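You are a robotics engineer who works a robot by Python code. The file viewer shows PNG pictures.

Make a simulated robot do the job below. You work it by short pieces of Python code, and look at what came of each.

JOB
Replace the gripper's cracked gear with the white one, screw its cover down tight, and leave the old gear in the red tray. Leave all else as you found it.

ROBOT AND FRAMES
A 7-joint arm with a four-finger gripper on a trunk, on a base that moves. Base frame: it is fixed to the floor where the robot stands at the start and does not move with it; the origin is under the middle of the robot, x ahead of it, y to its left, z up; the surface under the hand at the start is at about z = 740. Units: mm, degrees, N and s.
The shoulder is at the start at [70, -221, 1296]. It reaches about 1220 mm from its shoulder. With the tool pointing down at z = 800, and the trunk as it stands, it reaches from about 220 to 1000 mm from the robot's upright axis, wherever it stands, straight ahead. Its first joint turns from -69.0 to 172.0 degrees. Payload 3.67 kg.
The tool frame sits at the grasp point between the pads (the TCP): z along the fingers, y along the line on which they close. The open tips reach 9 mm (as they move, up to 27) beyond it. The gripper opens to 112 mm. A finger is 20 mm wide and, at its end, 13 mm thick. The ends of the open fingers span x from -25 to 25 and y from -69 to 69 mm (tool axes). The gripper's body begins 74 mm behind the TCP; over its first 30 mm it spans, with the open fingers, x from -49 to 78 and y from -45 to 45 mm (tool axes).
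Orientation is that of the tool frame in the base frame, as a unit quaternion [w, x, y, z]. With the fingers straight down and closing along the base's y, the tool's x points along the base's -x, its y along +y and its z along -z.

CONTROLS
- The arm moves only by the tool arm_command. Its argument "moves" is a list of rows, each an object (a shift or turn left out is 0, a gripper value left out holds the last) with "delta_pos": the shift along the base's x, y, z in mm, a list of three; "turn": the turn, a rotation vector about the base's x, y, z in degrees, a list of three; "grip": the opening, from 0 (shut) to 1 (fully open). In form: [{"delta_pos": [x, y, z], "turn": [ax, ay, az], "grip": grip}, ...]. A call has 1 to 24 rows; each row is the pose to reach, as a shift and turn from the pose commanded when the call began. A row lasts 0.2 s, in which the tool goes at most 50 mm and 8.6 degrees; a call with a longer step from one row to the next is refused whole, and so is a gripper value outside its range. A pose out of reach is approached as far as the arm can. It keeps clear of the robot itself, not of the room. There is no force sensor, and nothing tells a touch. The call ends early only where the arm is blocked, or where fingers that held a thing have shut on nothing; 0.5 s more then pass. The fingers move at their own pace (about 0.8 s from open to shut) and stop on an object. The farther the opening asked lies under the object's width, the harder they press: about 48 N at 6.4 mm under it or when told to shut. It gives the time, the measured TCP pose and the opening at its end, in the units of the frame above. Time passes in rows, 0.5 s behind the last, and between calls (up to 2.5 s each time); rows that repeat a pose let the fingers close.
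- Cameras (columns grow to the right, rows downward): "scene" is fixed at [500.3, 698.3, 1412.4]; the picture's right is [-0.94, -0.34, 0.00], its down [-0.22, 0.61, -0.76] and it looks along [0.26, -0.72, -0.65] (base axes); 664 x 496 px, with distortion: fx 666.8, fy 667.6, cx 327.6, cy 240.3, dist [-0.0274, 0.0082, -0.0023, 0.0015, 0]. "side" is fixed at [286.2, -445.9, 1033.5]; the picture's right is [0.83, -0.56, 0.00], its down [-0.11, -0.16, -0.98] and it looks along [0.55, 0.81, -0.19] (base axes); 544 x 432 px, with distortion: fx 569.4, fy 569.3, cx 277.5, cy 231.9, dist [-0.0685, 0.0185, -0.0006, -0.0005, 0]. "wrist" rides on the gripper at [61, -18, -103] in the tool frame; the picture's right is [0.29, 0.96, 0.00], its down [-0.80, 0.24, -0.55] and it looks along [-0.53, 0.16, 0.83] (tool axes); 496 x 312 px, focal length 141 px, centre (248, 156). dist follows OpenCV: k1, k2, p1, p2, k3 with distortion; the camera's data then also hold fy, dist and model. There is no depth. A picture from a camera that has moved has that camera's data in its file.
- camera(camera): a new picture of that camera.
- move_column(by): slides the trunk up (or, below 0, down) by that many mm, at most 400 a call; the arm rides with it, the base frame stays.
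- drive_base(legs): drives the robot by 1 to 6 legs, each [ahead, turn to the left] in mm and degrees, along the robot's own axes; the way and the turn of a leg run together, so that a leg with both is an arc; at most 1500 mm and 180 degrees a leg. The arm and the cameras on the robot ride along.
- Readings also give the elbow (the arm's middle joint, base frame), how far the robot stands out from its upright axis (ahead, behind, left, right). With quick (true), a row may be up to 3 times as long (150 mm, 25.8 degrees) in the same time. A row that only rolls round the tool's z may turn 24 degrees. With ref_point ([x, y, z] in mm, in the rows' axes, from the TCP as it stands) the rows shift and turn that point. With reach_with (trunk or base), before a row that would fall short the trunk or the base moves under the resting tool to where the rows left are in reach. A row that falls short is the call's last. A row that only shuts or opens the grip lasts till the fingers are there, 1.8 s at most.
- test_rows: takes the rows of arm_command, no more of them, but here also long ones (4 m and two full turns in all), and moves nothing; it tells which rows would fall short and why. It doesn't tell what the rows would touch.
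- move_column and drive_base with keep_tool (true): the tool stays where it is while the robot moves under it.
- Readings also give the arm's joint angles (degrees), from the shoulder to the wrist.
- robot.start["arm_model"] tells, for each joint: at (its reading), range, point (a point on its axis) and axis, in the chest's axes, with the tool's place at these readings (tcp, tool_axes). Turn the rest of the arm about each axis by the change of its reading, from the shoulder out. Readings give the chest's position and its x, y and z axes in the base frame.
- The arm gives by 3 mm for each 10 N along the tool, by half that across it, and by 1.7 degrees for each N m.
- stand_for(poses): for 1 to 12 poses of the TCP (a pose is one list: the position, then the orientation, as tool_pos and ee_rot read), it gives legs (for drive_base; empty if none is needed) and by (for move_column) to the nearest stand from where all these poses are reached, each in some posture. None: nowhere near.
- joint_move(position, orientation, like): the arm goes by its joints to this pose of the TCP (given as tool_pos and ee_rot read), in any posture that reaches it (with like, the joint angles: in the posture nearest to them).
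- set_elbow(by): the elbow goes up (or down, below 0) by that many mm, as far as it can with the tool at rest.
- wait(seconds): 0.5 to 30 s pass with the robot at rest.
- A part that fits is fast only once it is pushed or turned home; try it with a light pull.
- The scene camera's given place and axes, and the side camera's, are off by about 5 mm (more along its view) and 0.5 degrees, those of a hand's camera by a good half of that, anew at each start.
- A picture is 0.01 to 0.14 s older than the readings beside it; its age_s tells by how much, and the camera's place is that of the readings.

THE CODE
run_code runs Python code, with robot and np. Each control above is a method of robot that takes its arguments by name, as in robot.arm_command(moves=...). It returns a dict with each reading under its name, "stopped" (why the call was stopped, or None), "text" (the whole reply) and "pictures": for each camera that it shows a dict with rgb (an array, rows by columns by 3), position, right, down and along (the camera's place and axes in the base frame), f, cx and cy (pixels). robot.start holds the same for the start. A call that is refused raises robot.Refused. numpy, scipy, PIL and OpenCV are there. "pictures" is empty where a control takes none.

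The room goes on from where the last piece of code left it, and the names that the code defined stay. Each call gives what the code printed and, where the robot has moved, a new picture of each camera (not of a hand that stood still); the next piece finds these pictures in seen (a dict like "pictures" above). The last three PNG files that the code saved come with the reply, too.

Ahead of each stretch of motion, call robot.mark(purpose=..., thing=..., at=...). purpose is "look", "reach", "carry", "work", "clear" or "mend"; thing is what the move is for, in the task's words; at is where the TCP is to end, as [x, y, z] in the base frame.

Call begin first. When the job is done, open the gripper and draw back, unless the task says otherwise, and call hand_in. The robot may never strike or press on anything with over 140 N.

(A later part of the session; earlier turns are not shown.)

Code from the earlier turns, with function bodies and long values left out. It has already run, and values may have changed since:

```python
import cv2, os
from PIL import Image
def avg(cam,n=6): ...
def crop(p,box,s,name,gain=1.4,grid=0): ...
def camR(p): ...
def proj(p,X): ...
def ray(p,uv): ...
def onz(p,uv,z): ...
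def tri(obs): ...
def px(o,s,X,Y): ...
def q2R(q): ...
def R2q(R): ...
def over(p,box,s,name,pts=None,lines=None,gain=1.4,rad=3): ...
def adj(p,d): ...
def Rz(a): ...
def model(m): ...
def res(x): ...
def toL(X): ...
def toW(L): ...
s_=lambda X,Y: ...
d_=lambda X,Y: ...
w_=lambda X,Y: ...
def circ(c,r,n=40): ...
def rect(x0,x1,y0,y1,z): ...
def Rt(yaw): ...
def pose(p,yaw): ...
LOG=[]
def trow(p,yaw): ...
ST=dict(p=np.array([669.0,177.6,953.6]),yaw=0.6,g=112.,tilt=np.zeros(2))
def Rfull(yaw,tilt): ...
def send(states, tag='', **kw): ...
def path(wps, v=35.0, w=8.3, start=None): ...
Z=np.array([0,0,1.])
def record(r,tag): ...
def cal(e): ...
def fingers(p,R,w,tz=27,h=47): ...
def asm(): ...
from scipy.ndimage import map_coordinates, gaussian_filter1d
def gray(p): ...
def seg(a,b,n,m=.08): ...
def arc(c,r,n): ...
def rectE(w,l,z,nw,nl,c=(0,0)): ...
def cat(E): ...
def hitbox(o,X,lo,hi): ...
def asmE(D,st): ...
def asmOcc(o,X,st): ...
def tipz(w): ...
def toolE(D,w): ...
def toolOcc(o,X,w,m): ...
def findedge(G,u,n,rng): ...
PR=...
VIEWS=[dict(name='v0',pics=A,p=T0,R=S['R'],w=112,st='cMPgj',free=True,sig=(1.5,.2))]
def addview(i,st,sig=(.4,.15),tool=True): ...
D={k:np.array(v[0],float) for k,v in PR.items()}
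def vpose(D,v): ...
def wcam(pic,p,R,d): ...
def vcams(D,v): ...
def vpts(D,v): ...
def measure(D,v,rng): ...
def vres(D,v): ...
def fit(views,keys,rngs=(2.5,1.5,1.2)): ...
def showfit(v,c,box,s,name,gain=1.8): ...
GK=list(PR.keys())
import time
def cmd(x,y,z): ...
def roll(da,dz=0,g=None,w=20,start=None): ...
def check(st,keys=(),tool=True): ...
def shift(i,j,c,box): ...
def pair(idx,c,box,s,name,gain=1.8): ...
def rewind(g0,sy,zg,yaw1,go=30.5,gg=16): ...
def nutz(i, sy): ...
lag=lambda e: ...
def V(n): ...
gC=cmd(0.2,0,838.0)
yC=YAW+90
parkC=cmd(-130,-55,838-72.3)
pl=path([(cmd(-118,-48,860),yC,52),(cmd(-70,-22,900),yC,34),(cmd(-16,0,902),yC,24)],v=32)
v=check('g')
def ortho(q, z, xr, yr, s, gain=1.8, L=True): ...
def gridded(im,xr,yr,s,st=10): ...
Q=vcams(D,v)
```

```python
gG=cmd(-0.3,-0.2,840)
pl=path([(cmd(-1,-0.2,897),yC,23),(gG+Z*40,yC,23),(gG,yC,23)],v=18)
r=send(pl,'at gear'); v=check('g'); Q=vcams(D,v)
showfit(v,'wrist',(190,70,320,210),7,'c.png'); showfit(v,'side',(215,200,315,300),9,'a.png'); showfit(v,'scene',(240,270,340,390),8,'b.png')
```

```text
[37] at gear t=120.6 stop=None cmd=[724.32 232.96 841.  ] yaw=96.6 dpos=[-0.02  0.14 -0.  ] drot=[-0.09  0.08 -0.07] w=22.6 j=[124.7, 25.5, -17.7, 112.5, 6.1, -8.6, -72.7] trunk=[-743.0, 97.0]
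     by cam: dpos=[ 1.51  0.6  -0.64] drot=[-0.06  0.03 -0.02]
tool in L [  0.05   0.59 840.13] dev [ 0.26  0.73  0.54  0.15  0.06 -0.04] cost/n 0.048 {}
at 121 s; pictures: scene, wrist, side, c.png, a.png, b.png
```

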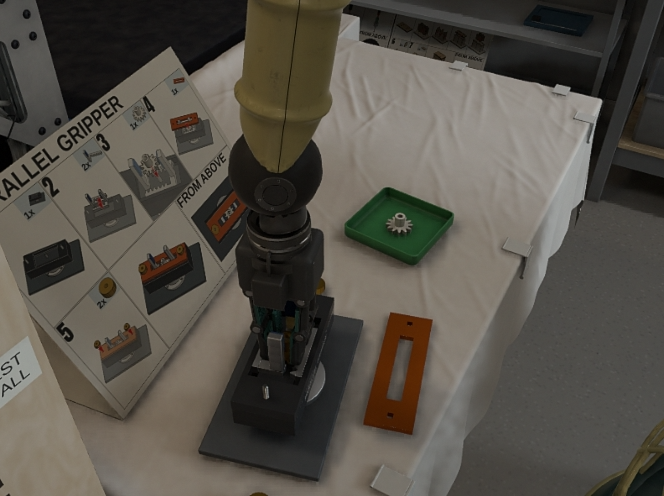

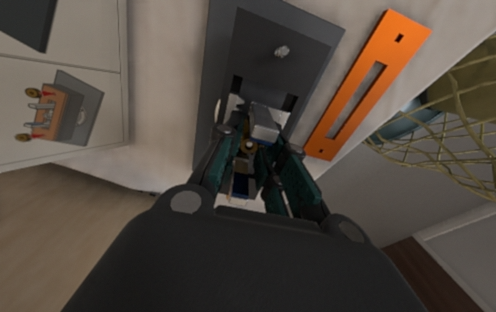

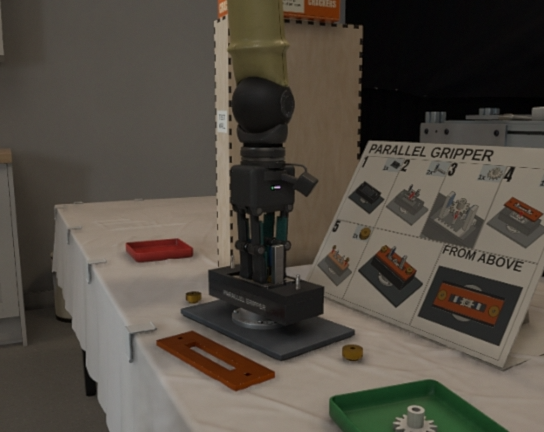

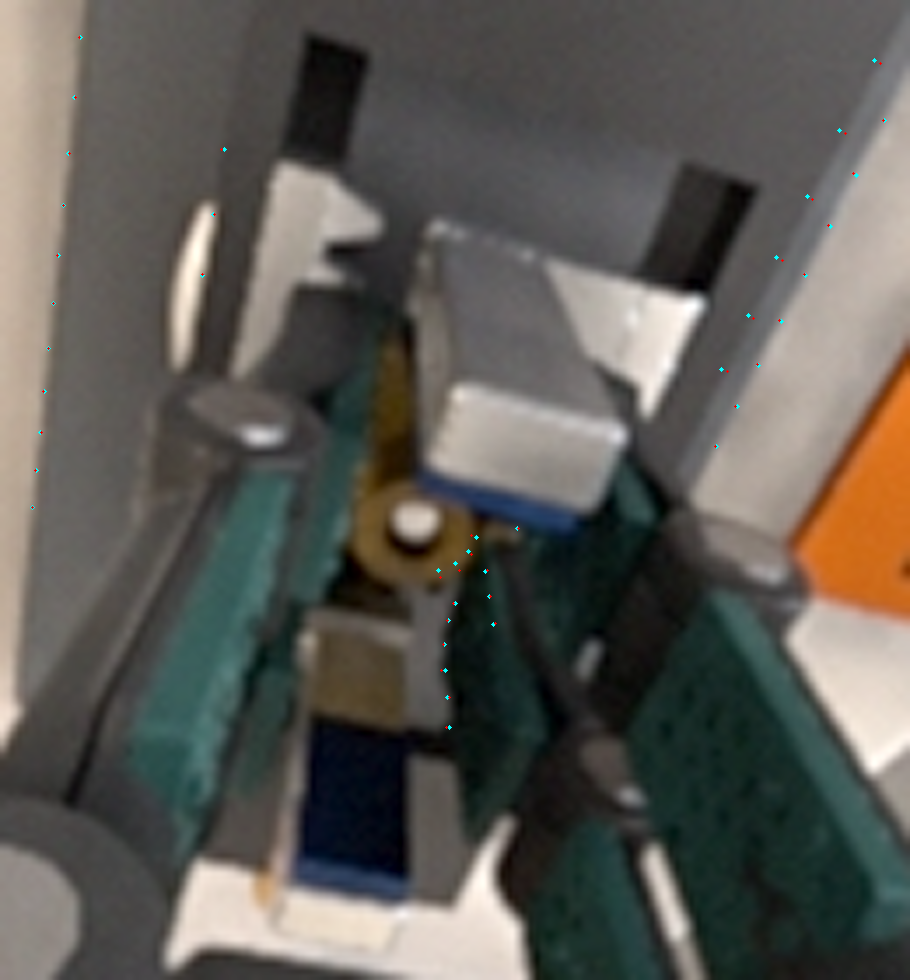

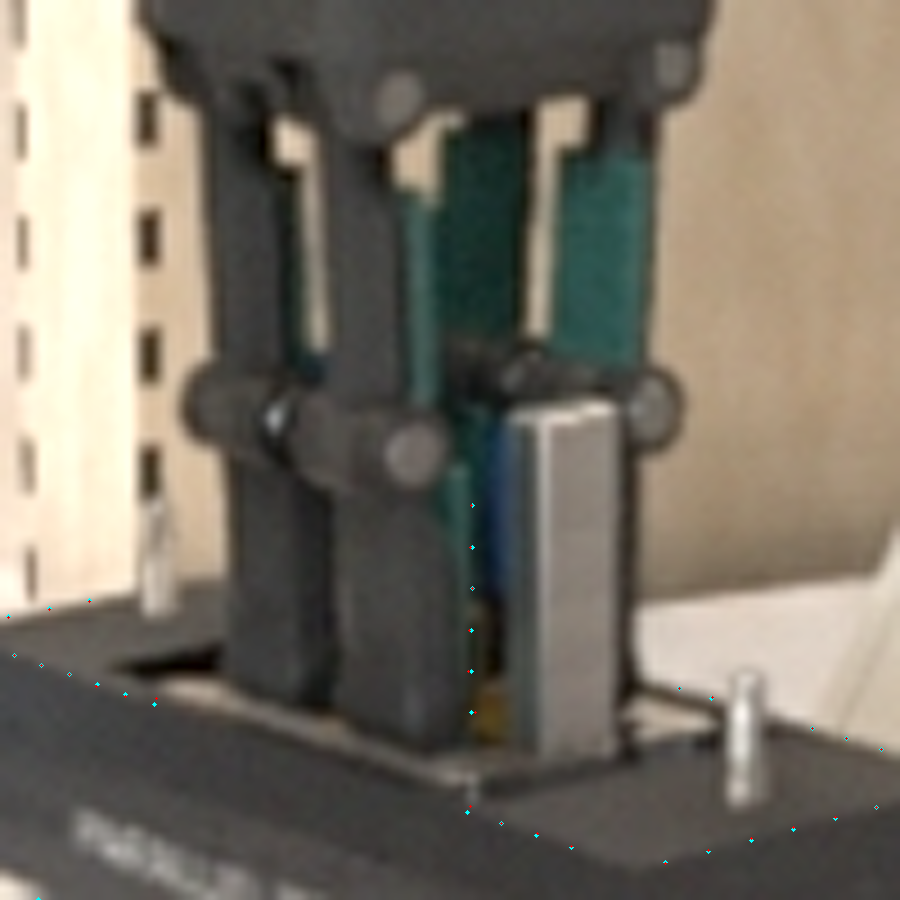

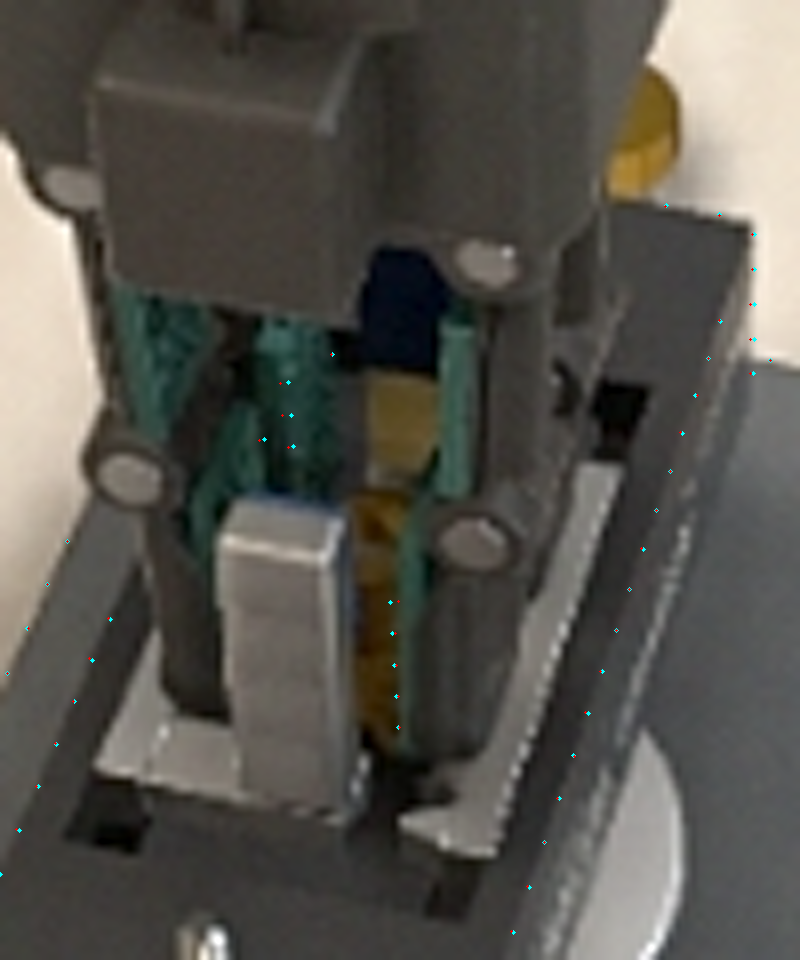

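```python
r=send([(gG,yC,3)],'grasp gear'); v=check('g')
robot.mark(purpose='mend',thing="the jaw that was nudged",at=list(cmd(-0.3,-1.2,840)))
r=send([(cmd(-0.3,-0.8,840.3),yC+1.8,3),(cmd(-0.3,-1.2,840.6),yC+2.9,3)],'centre gear'); v=check('g')
ims=[gridded(ortho(vcams(D,w)['wrist'],810,(-35,35),(-55,15),8),(-35,35),(-55,15),8) for w in(VIEWS[-3],VIEWS[-1])]
Image.fromarray(np.vstack(ims)).save('a.png')
pair([-3,-2,-1],'wrist',(215,85,295,200),5.5,'c.png')
for i in(-3,-2,-1): print('jawM',shift(34,i,'side',(276,246,284,278)),'jawP',shift(34,i,'scene',(268,333,283,370)))
```

```text
[38] grasp gear t=121.1 stop=None cmd=[724.32 232.96 841.  ] yaw=96.6 dpos=[-0.22  0.64 -1.  ] drot=[-0.17  0.15 -0.07] w=14.0 j=[124.7, 25.6, -17.7, 112.4, 6.1, -8.7, -72.7] trunk=[-743.0, 97.0]
     by cam: dpos=[ 0.93  0.3  -0.65] drot=[-0.12  0.14 -0.05]
tool in L [  0.76   0.63 839.95] dev [ 0.97  0.85  0.35  0.16  0.04 -0.08] cost/n 0.056 {}
[39] centre gear t=121.7 stop=None cmd=[724.43 231.97 841.6 ] yaw=99.5 dpos=[-1.23  1.33 -0.8 ] drot=[-0.1   0.24 -0.53] w=14.0 j=[124.8, 25.8, -17.6, 112.6, 4.9, -8.5, -73.9] trunk=[-743.0, 97.0]
     by cam: dpos=[ 0.48  0.86 -2.05] drot=[ 0.03  0.05 -0.57]
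tool in L [ -0.28  -1.17 840.36] dev [ 0.02 -0.06  0.17 -0.01  0.03  0.03] cost/n 0.04 {}
jawM (array([-2.51, -9.96], dtype=float32), -0.498) jawP (array([-0.22,  0.45], dtype=float32), 0.889)
jawM (array([ 0.62, -0.06], dtype=float32), 0.742) jawP (array([-0.02,  0.44], dtype=float32), 0.913)
jawM (array([ 0.15, -0.08], dtype=float32), 0.839) jawP (array([0.19, 0.03], dtype=float32), 0.837)
at 122 s; pictures: scene, wrist, side, a.png, c.png
```

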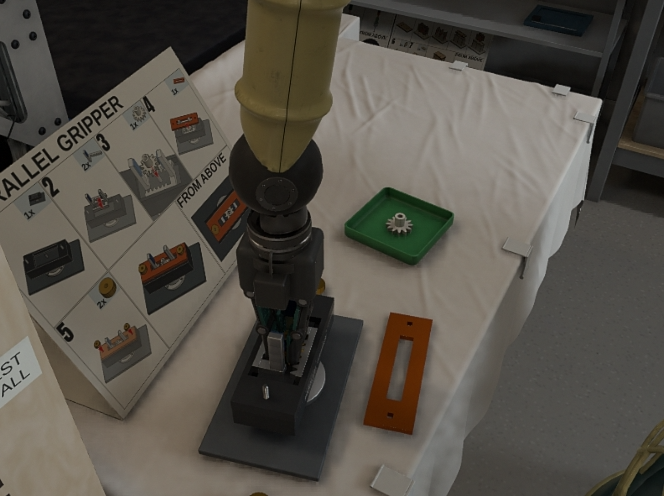

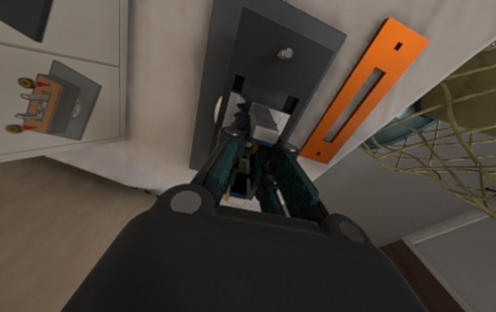

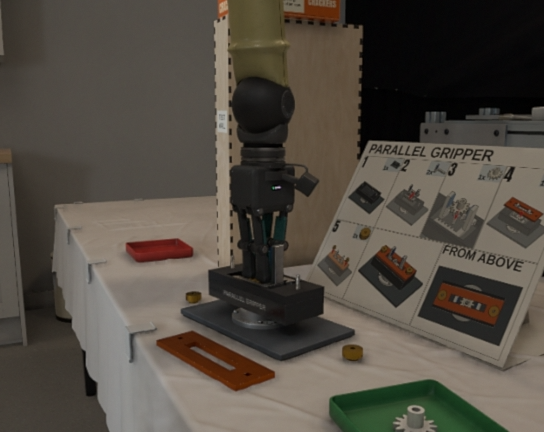

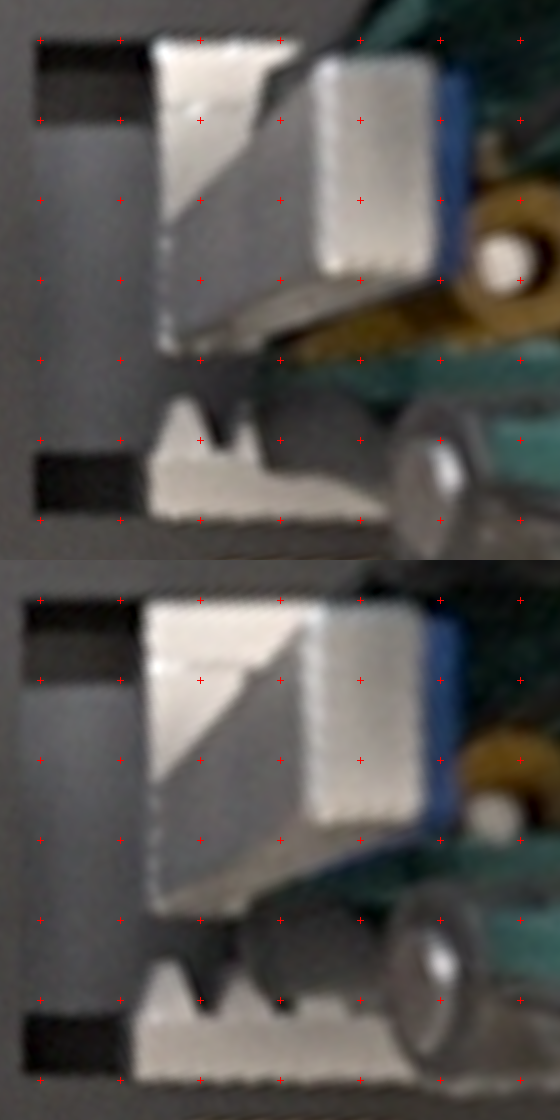

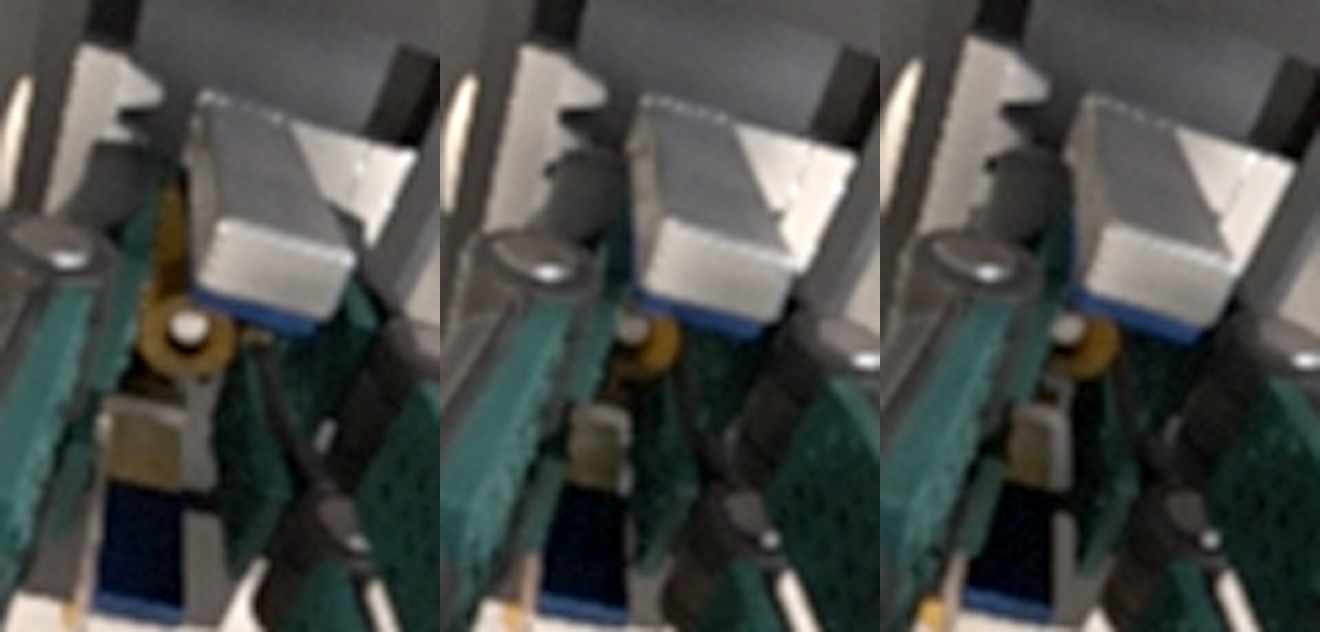

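```python
_asmE=asmE
def asmE(D,st):
    X,T=_asmE(D,st); E=[(X,T)]
    if 'c' not in st:
        for sy in(1,-1):
            for sx in(1,-1): E.append(seg((sx*22.5,sy*D['kl'],D['hz']),(sx*28.5,sy*D['kl'],D['hz']),6))
            for sx in(1,-1): E.append(seg((sx*D['kw'],sy*42,D['hz']),(sx*D['kw'],sy*50,D['hz']),5))
    return cat(E)
PR['kl']=(51.5,1.); PR['kw']=(29.5,1.); D['kl']=np.array(51.5); D['kw']=np.array(29.5); GK+=['kl','kw']
for w in VIEWS:
    if w['name'] not in('v0','L0','L1','L2','L3'): w['st']=w['st'].replace('j','')
use=[VIEWS[0]]+[V(n) for n in(0,1,3,6,12,17,19,20,21,29,31,34,36,37,38,39)]
for w in use[1:]: w['sig']=(.8,.2)
t=time.time(); s=fit(use,GK,(2.,1.3)); print(time.time()-t)
print({k:np.round(D[k],2).tolist() for k in GK})
for w in use: print(w['name'],toL(vpose(D,w)[0]),D[w['name']])
ims=[gridded(ortho(vcams(D,w)['wrist'],810,(-35,35),(-60,-10),8),(-35,35),(-60,-10),8) for w in(V(37),V(38),V(39))]
Image.fromarray(np.hstack(ims)).save('a.png')
ims=[gridded(ortho(vcams(D,w)['scene'],810,(-35,35),(10,60),8),(-35,35),(10,60),8) for w in(V(37),V(38),V(39))]
Image.fromarray(np.hstack(ims)).save('b.png')
showfit(V(39),'wrist',(180,0,360,210),6,'c.png',2.5)
```

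```text
48.44177007675171
{'pw': 70.35, 'pl': 119.43, 'pz': 747.29, 'hw': 35.88, 'hl': 89.61, 'hz': 810.93, 'cw': 29.25, 'cl': 89.62, 'sw': 8.98, 'sl': 51.47, 'nd': 74.63, 'nz': 833.69, 'nr': 13.21, 'gz': 825.34, 'gr': 8.16, 'jw': 7.77, 'jt': 4.26, 'jz': 863.17, 'jP': 33.25, 'jM': 33.77, 'tz': 0.31, 'fo': 0.5, 'fw': 9.49, 'scene': [3.67, 0.28, 8.22, 0.24, 0.38, 0.21], 'side': [1.56, -0.77, 0.43, -0.03, -0.25, 0.19], 'wrist': [-2.24, -1.53, -1.81, 0.08, -0.06, -0.21], 'bias': [0.31, -2.92, -2.14, 0.05, -0.18, 0.11], 'kl': 51.42, 'kw': 29.21}
v0 [-61.03 -55.78 950.76] [ 0.08 -1.99 -2.74  0.13 -0.22  0.26]
L0 [  0.22 -78.15 872.94] [ 0.21 -0.18  1.11  0.01 -0.06  0.05]
L1 [  0.01 -74.51 849.24] [-0.02  0.29  0.4  -0.01 -0.12  0.01]
L3 [ -0.06 -74.63 850.05] [-0.07  0.17 -0.58 -0.05  0.03 -0.14]
L6 [ -0.26 -75.02 851.26] [-0.23 -0.24  1.13  0.18 -0.14 -0.07]
L12 [ -0.58 -74.93 849.97] [-0.56 -0.19 -0.36  0.11 -0.09 -0.03]
L17 [  10.39 -169.82  768.86] [-0.05  0.03  0.43  0.07  0.03 -0.15]
L19 [ -0.69  75.16 866.69] [-0.3  -0.47 -0.2   0.09 -0.09 -0.02]
L20 [  0.24  74.41 848.2 ] [ 0.19 -0.56 -1.    0.13 -0.18  0.02]
L21 [ -0.22  74.63 851.2 ] [-0.29 -0.4   0.8  -0.1   0.09 -0.02]
L29 [-15.81 163.71 767.03] [-0.46 -1.45 -0.86 -0.03  0.02  0.18]
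L31 [  0.37   0.48 836.25] [ 0.23  0.41 -0.62 -0.05 -0.09  0.12]
L34 [-129.67  -54.77  763.61] [ 0.05  0.35 -0.51 -0.14  0.12  0.06]
L36 [-15.9    0.89 901.01] [ 0.31  0.89  0.19 -0.03  0.04  0.06]
L37 [ -0.16   0.15 838.87] [ 0.22  0.28  0.01  0.05  0.13 -0.03]
L38 [  0.55   0.11 838.72] [ 0.93  0.32 -0.15  0.09  0.13 -0.08]
L39 [ -0.48  -0.34 839.33] [-0.16  0.75 -0.13  0.18  0.21 -0.01]
at 122 s; pictures: a.png, b.png, c.png
```

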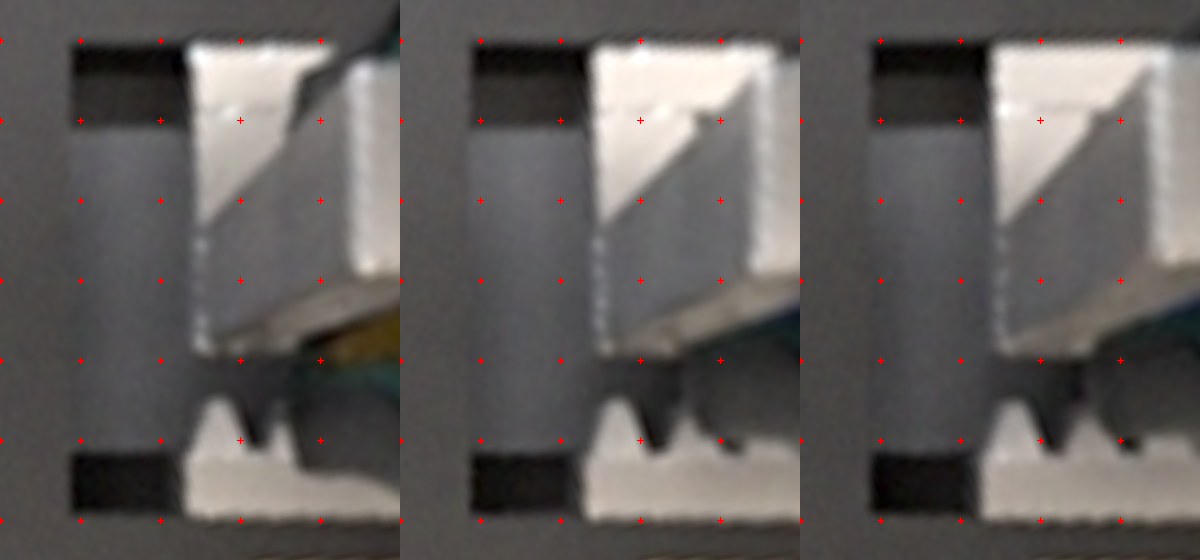

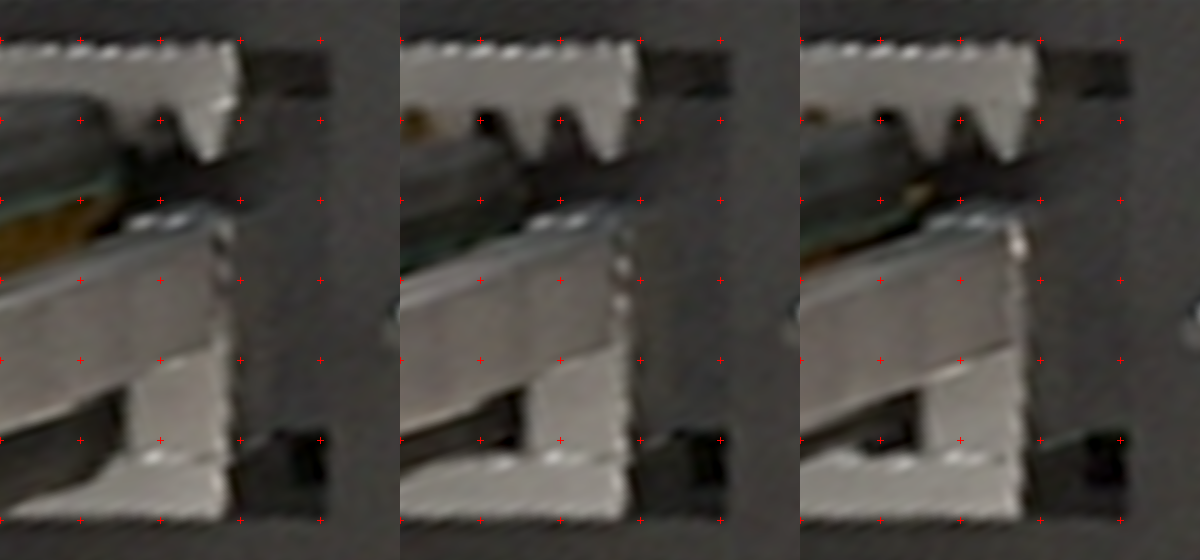

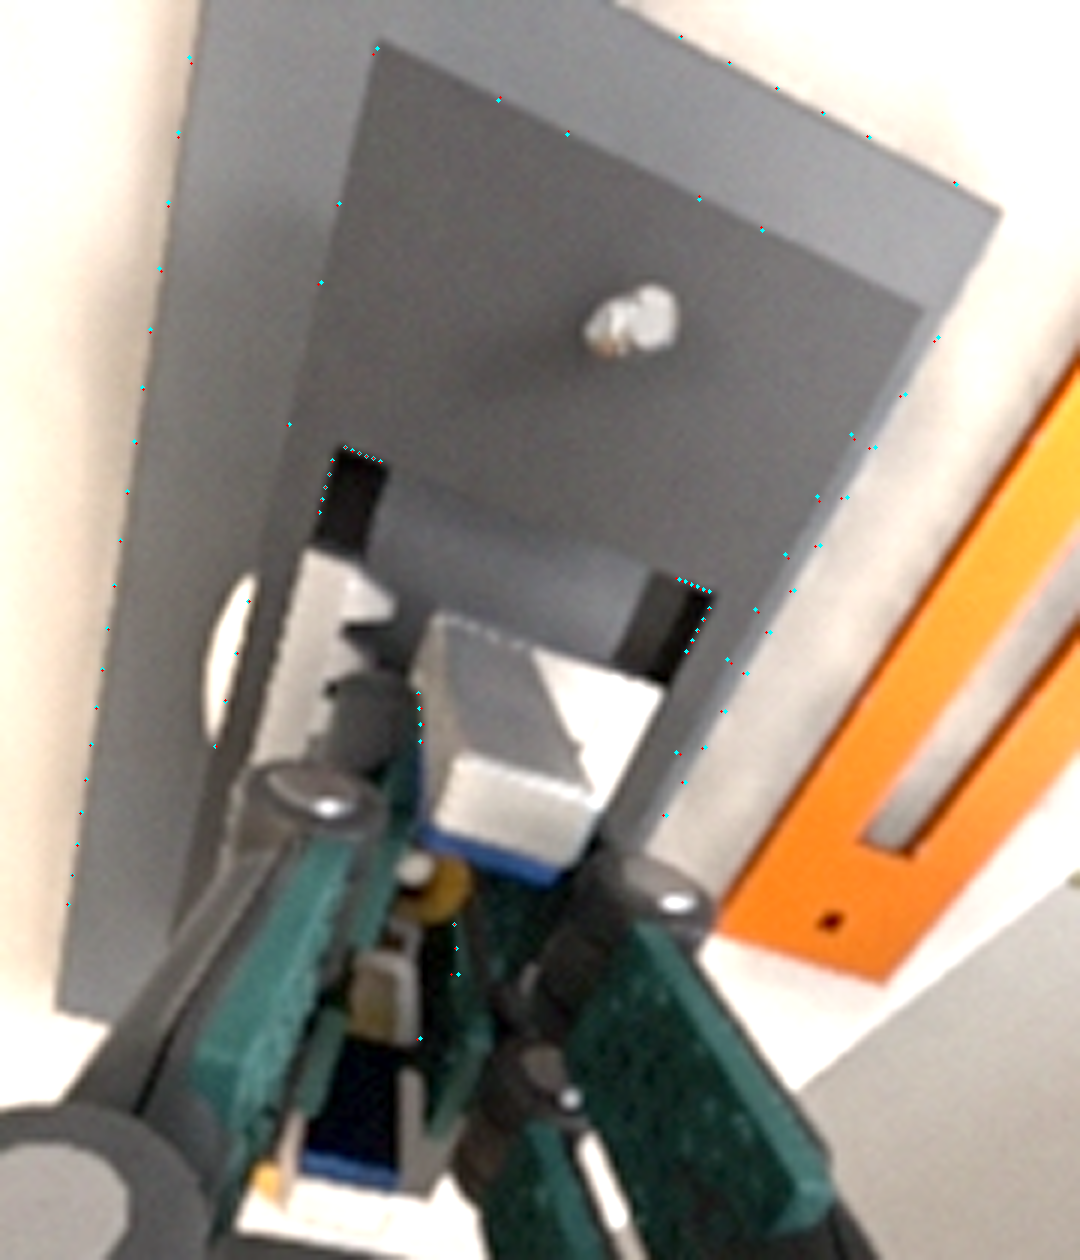

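```python
def rackpos(v):
    Q=vcams(D,v); out={}
    for nm,c,x,y0,y1 in(('M-','wrist',-25,-43,-31),('P-','wrist',25.5,-43,-31),('M+','scene',-25.5,33,45),('P+','scene',25.5,33,45),('M-s','scene',-25,-43,-31),('P-s','scene',25.5,-43,-31)):
        ys=np.arange(y0,y1,.05); G=gray(Q[c]); pr=0
        for dx in(-1.5,0,1.5):
            u=proj(Q[c],toW(np.c_[np.full(len(ys),x+dx),ys,np.full(len(ys),810)])); pr=pr+map_coordinates(G,[u[:,1],u[:,0]],order=3)
        g=np.abs(gaussian_filter1d(pr,10,order=1,mode='nearest')); out[nm]=round(float(ys[g.argmax()]),2)
    return out
for n in(34,36,37,38,39): print(n,rackpos(V(n)))
r=send([(ST['p'],yC+5.2,3),(ST['p'],yC+7.4,3)],'centre gear'); v=check('g'); print(rackpos(v))
Image.fromarray(np.hstack([gridded(ortho(vcams(D,w)['wrist'],810,(-35,35),(-60,15),8),(-35,35),(-60,15),8) for w in(V(39),v)])).save('a.png')
Image.fromarray(np.hstack([gridded(ortho(vcams(D,w)['scene'],810,(-35,35),(-15,60),8),(-35,35),(-15,60),8) for w in(V(39),v)])).save('b.png')
```

```text
34 {'M-': -36.35, 'P-': -43.0, 'M+': 39.4, 'P+': 38.15, 'M-s': -35.5, 'P-s': -37.3}
36 {'M-': -36.2, 'P-': -37.4, 'M+': 39.4, 'P+': 38.15, 'M-s': -35.75, 'P-s': -34.4}
37 {'M-': -35.9, 'P-': -36.85, 'M+': 39.6, 'P+': 38.15, 'M-s': -35.4, 'P-s': -41.1}
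38 {'M-': -35.8, 'P-': -36.9, 'M+': 39.4, 'P+': 38.1, 'M-s': -35.6, 'P-s': -34.45}
39 {'M-': -35.9, 'P-': -37.35, 'M+': 39.25, 'P+': 37.55, 'M-s': -35.7, 'P-s': -34.65}
[40] centre gear t=122.5 stop=None cmd=[724.43 231.97 841.6 ] yaw=104.0 dpos=[-2.63  1.63 -0.9 ] drot=[ 0.12  0.34 -1.45] w=14.0 j=[125.0, 26.3, -17.4, 112.7, 2.9, -8.5, -75.9] trunk=[-743.0, 97.0]
     by cam: dpos=[-0.68  0.8  -1.01] drot=[ 0.1   0.35 -1.51]
tool in L [ -0.95  -0.48 839.16] dev [-0.61  0.56 -0.3   0.18  0.2  -0.14] cost/n 0.055 {}
{'M-': -36.05, 'P-': -37.1, 'M+': 38.95, 'P+': 37.8, 'M-s': -36.55, 'P-s': -34.0}
at 122 s; pictures: scene, wrist, side, a.png, b.png
```

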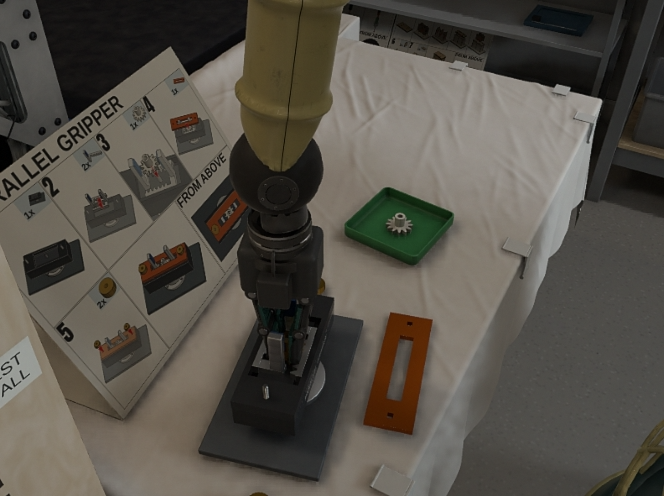

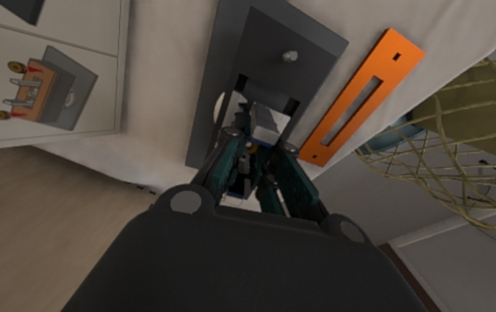

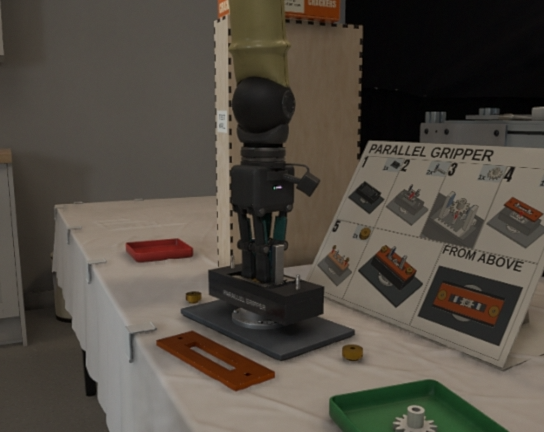

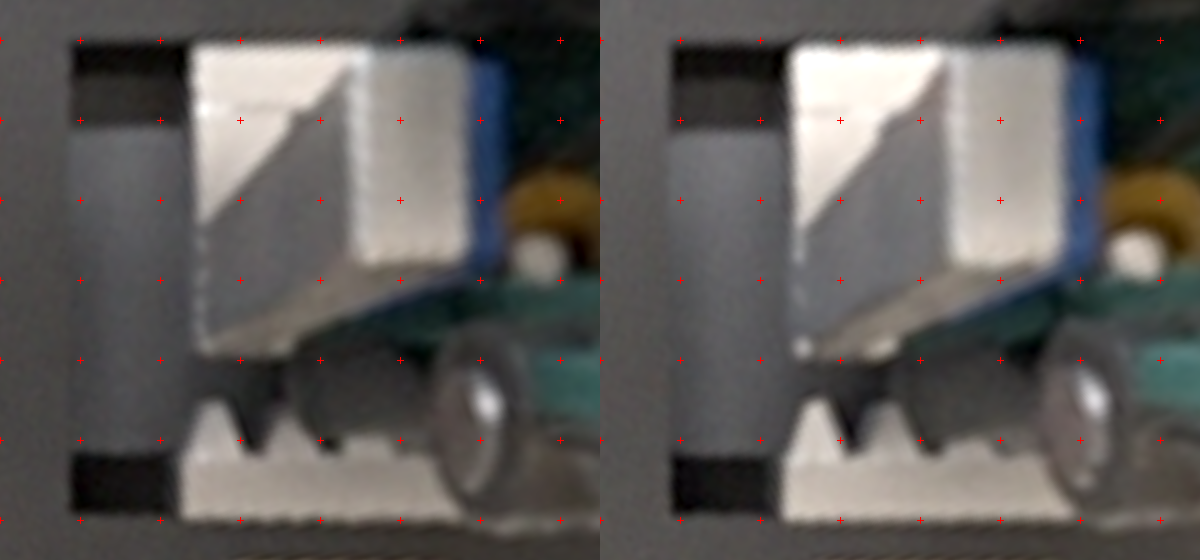

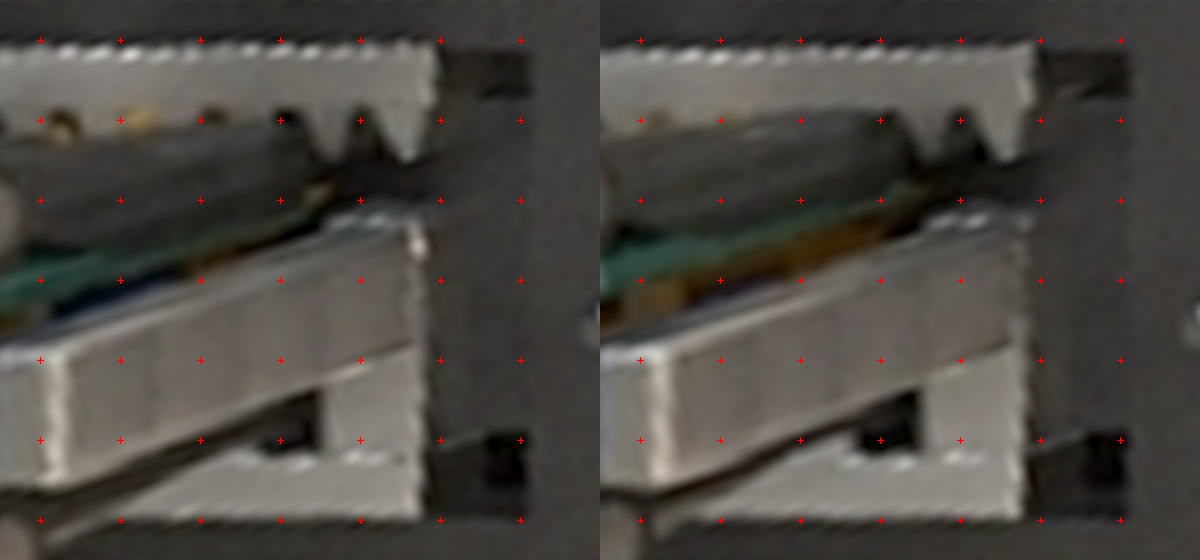

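```python
robot.mark(purpose='mend',thing="the jaw that was nudged",at=list(cmd(-0.3,-2.8,840.3)))
r=send([(cmd(-0.3,-1.2,840.3),yC+2.5,3),(cmd(-0.3,-1.8,840.2),yC,3),(cmd(-0.3,-2.8,840.2),yC,3)],'slide jaw'); v=check('g'); print(rackpos(v))
Image.fromarray(np.hstack([gridded(ortho(vcams(D,w)['wrist'],810,(-35,35),(-60,15),8),(-35,35),(-60,15),8) for w in(V(40),v)])).save('a.png')
Image.fromarray(np.hstack([gridded(ortho(vcams(D,w)['scene'],810,(-35,35),(-15,60),8),(-35,35),(-15,60),8) for w in(V(40),v)])).save('b.png')
pair([38,40,-1],'wrist',(225,95,290,175),7,'c.png',2.5)
```

```text
[41] slide jaw t=123.3 stop=None cmd=[724.61 230.38 841.2 ] yaw=96.6 dpos=[-0.91  1.92 -1.2 ] drot=[0.32 0.02 0.5 ] w=14.0 j=[125.0, 26.1, -17.7, 112.8, 5.3, -8.1, -72.7] trunk=[-743.0, 97.0]
     by cam: dpos=[-0.75  1.53 -0.52] drot=[ 0.3  -0.06  0.4 ]
tool in L [ -0.3   -1.12 839.42] dev [-0.08  1.58  0.35  0.02  0.16  0.01] cost/n 0.056 {}
{'M-': -36.4, 'P-': -38.55, 'M+': 38.55, 'P+': 36.5, 'M-s': -36.7, 'P-s': -36.6}
at 123 s; pictures: scene, wrist, side, a.png, b.png, c.png
```

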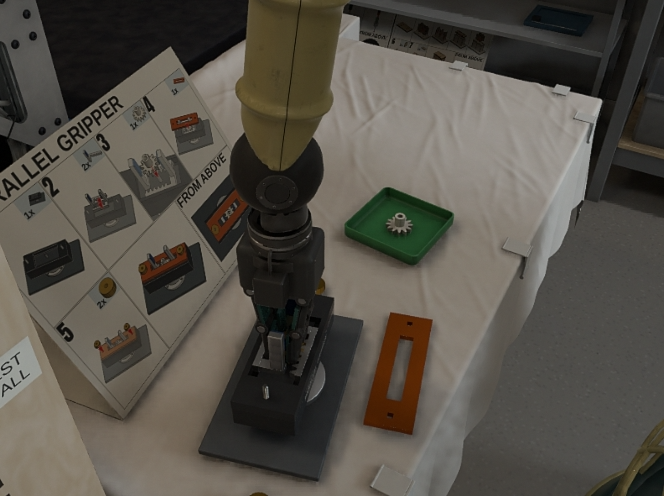

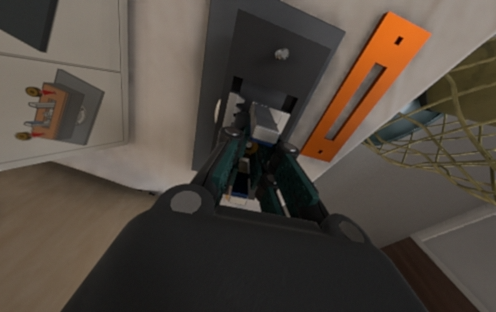

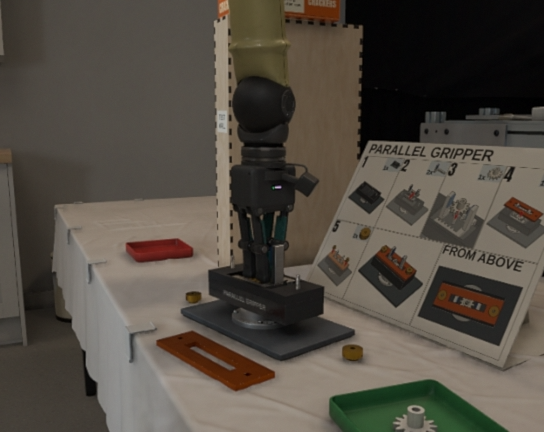

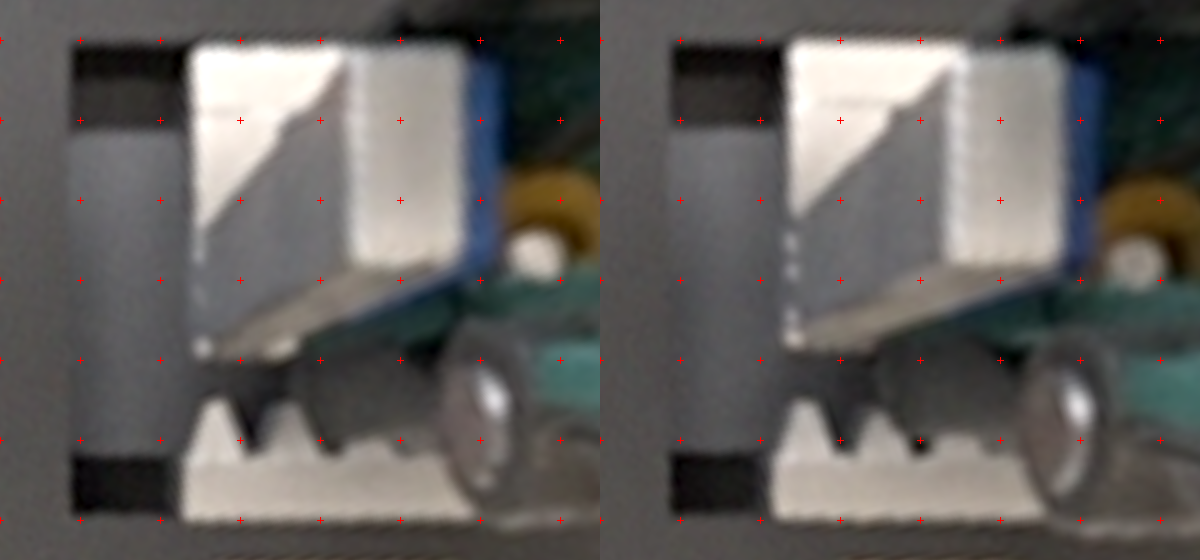

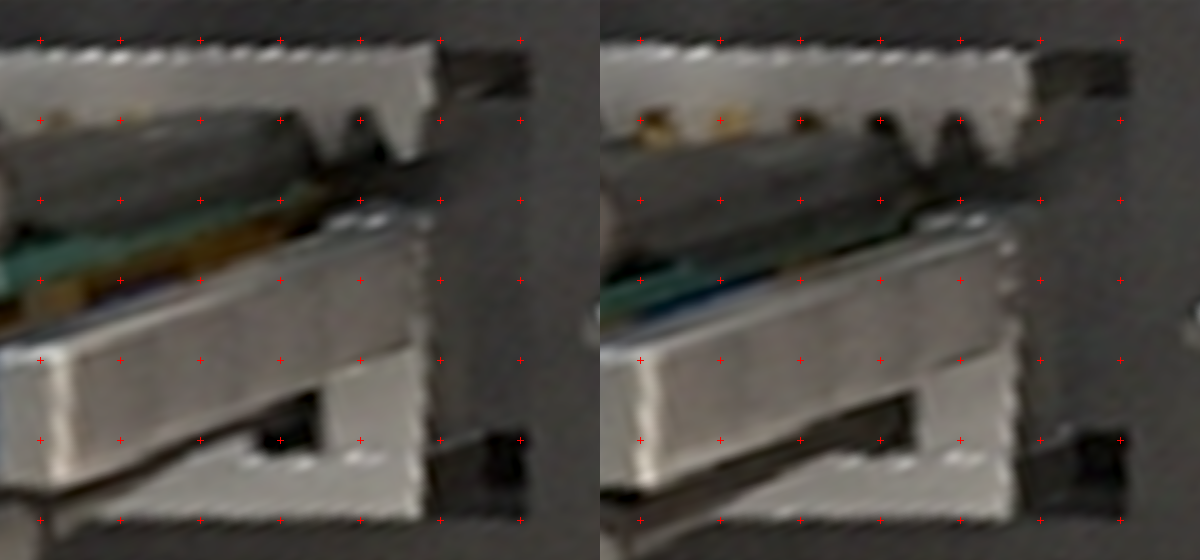

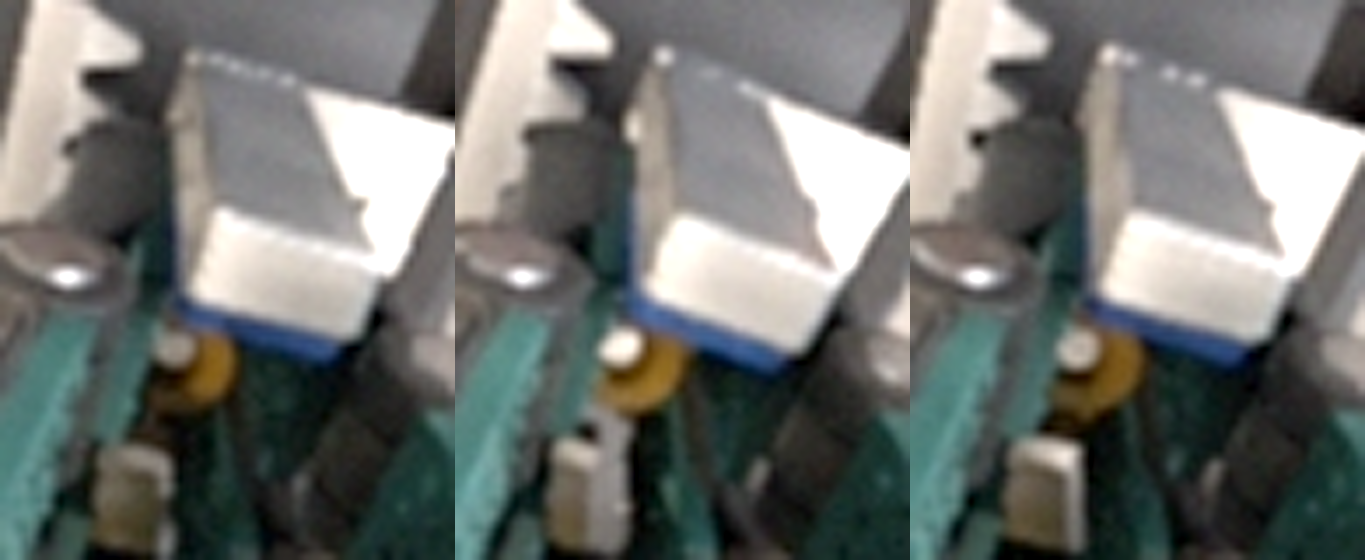

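```python
jg=cmd(-0.3,-14.5,857)
robot.mark(purpose='reach',thing="the gripper's jaw",at=list(jg))
r=send([(ST['p'],yC,23),(cmd(-0.3,-5,852),yC,23),(cmd(-0.3,-13,857),yC,23),(jg,yC,23),(jg,yC,8)],'grasp jaw'); v=check('g'); print(rackpos(v))
robot.mark(purpose='work',thing="the gripper's jaw",at=list(cmd(-0.3,-21.8,857)))
r=send([(cmd(-0.3,y,857),yC,8) for y in(-16.5,-19.5,-21.8)],'open jaws'); v=check('g')
def rackpos(v,m=0,p=0):
    Q=vcams(D,v); out={}
    for nm,c,x,yc in(('M-','wrist',-25,-37.6+m),('P-','wrist',25.5,-37.6+p),('M+','scene',-25.5,37.4+m),('P+','scene',25.5,37.4+p)):
        ys=np.arange(yc-5,yc+5,.05); G=gray(Q[c]); pr=0
        for dx in(-1.5,0,1.5):
            u=proj(Q[c],toW(np.c_[np.full(len(ys),x+dx),ys,np.full(len(ys),810)])); pr=pr+map_coordinates(G,[u[:,1],u[:,0]],order=3)
        g=-np.sign(yc)*gaussian_filter1d(pr,10,order=1,mode='nearest'); out[nm]=round(float(ys[g.argmax()]-np.sign(yc)*37.5),2)
    return out
print(rackpos(v,-6,3.6))
def tops(v,name='a.png'):
    Q=vcams(D,v); Image.fromarray(np.vstack([gridded(ortho(Q[c],810,(-35,35),(-60,60),8),(-35,35),(-60,60),8) for c in('wrist','scene')])).save(name)
tops(v); pair([-2,-1],'side',(215,200,315,300),6,'b.png')
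```

```text
[42] grasp jaw t=125.0 stop=None cmd=[725.95 218.76 858.  ] yaw=96.6 dpos=[-0.85  0.14  2.  ] drot=[-0.01  0.16  0.25] w=16.1 j=[127.5, 26.2, -19.5, 114.4, 4.6, -8.9, -72.9] trunk=[-743.0, 97.0]
     by cam: dpos=[0.91 2.06 1.56] drot=[ 0.02  0.09 -0.06]
tool in L [ -0.81 -14.5  856.5 ] dev [-0.36 -0.13  0.64 -0.    0.   -0.04] cost/n 0.05 {}
{'M-': -37.3, 'P-': -38.65, 'M+': 38.25, 'P+': 36.5, 'M-s': -36.75, 'P-s': -36.45}
[43] open jaws t=125.9 stop=None cmd=[726.78 211.5  858.  ] yaw=96.6 dpos=[-0.38  2.    0.7 ] drot=[0.14 0.33 0.25] w=16.1 j=[127.8, 26.8, -19.8, 114.6, 4.3, -8.8, -73.2] trunk=[-743.0, 97.0]
     by cam: dpos=[0.51 1.48 0.59] drot=[0.08 0.26 0.01]
tool in L [ -0.67 -20.49 856.56] dev [-0.38  1.18  0.71  0.07 -0.05 -0.09] cost/n 0.062 {}
{'M-': -5.6, 'P-': 2.9, 'M+': -5.0, 'P+': 3.35}
at 126 s; pictures: scene, wrist, side, a.png, b.png
```

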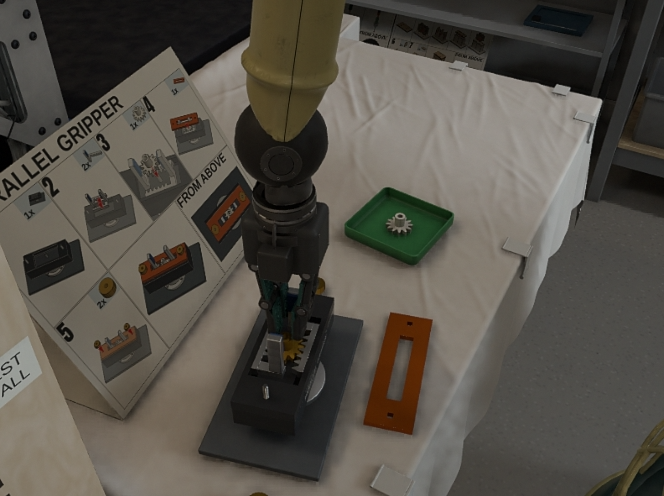

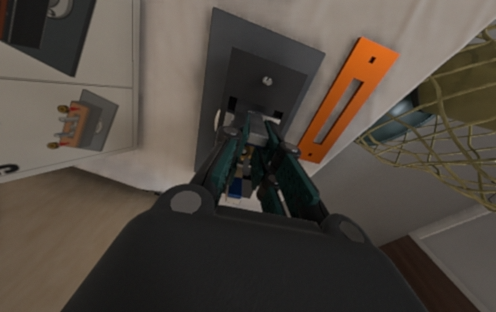

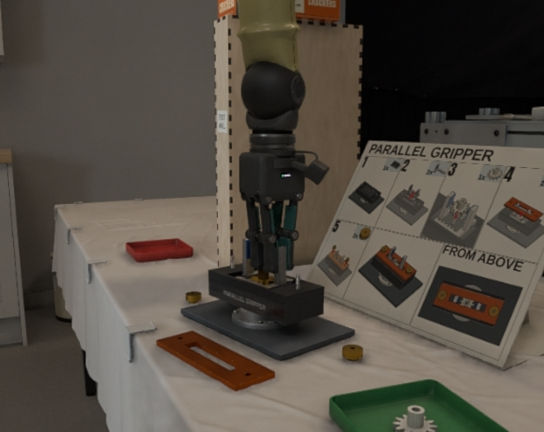

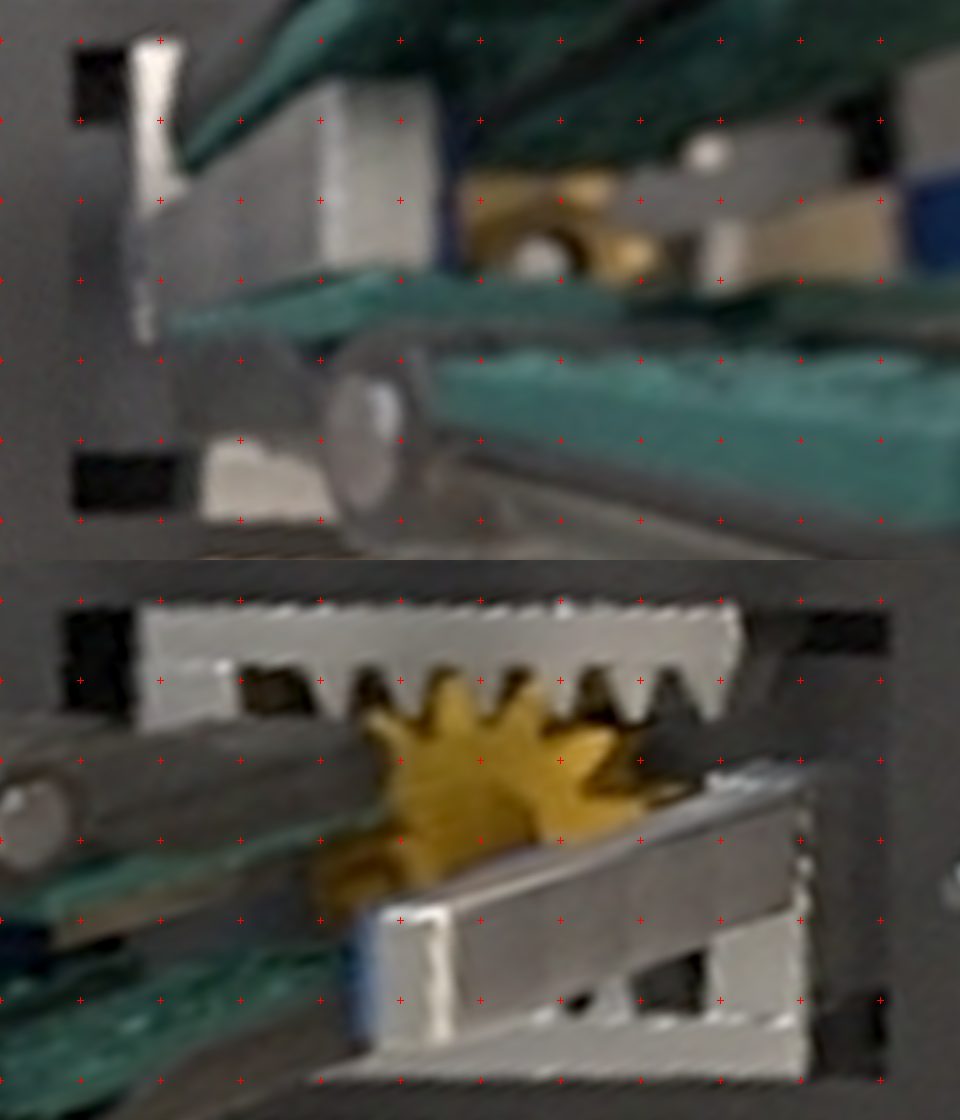

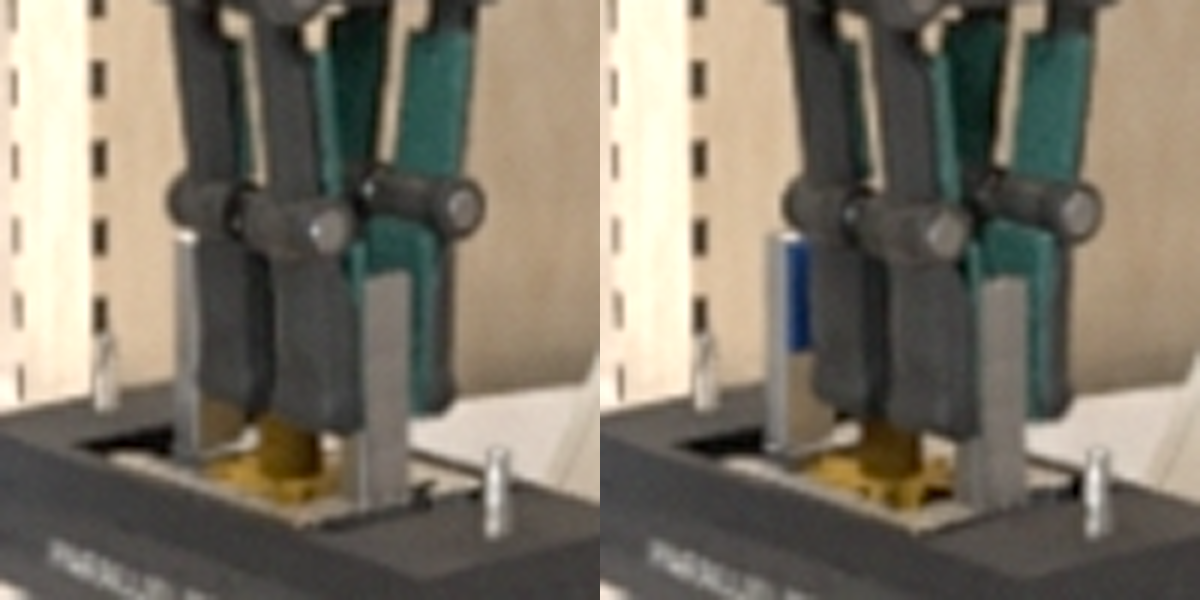

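```python
r=send([(cmd(-0.3,y,857),yC,8) for y in(-19.6,-18.4)],'even jaws'); v=check('g'); print(rackpos(v,-3.2,3.2)); tops(v)
```

```text
[44] even jaws t=126.6 stop=None cmd=[726.39 214.88 858.  ] yaw=96.6 dpos=[-1.09  0.42  0.  ] drot=[-0.26  0.23  0.25] w=16.1 j=[127.5, 26.4, -19.7, 114.3, 4.4, -9.1, -73.0] trunk=[-743.0, 97.0]
     by cam: dpos=[ 1.03  0.28 -0.51] drot=[-0.2   0.2   0.07]
tool in L [ -0.34 -18.55 856.29] dev [ 0.12 -0.23  0.43  0.04  0.04 -0.04] cost/n 0.059 {}
{'M-': -3.8, 'P-': 2.95, 'M+': -3.2, 'P+': 3.4}
at 127 s; pictures: scene, wrist, side, a.png
```

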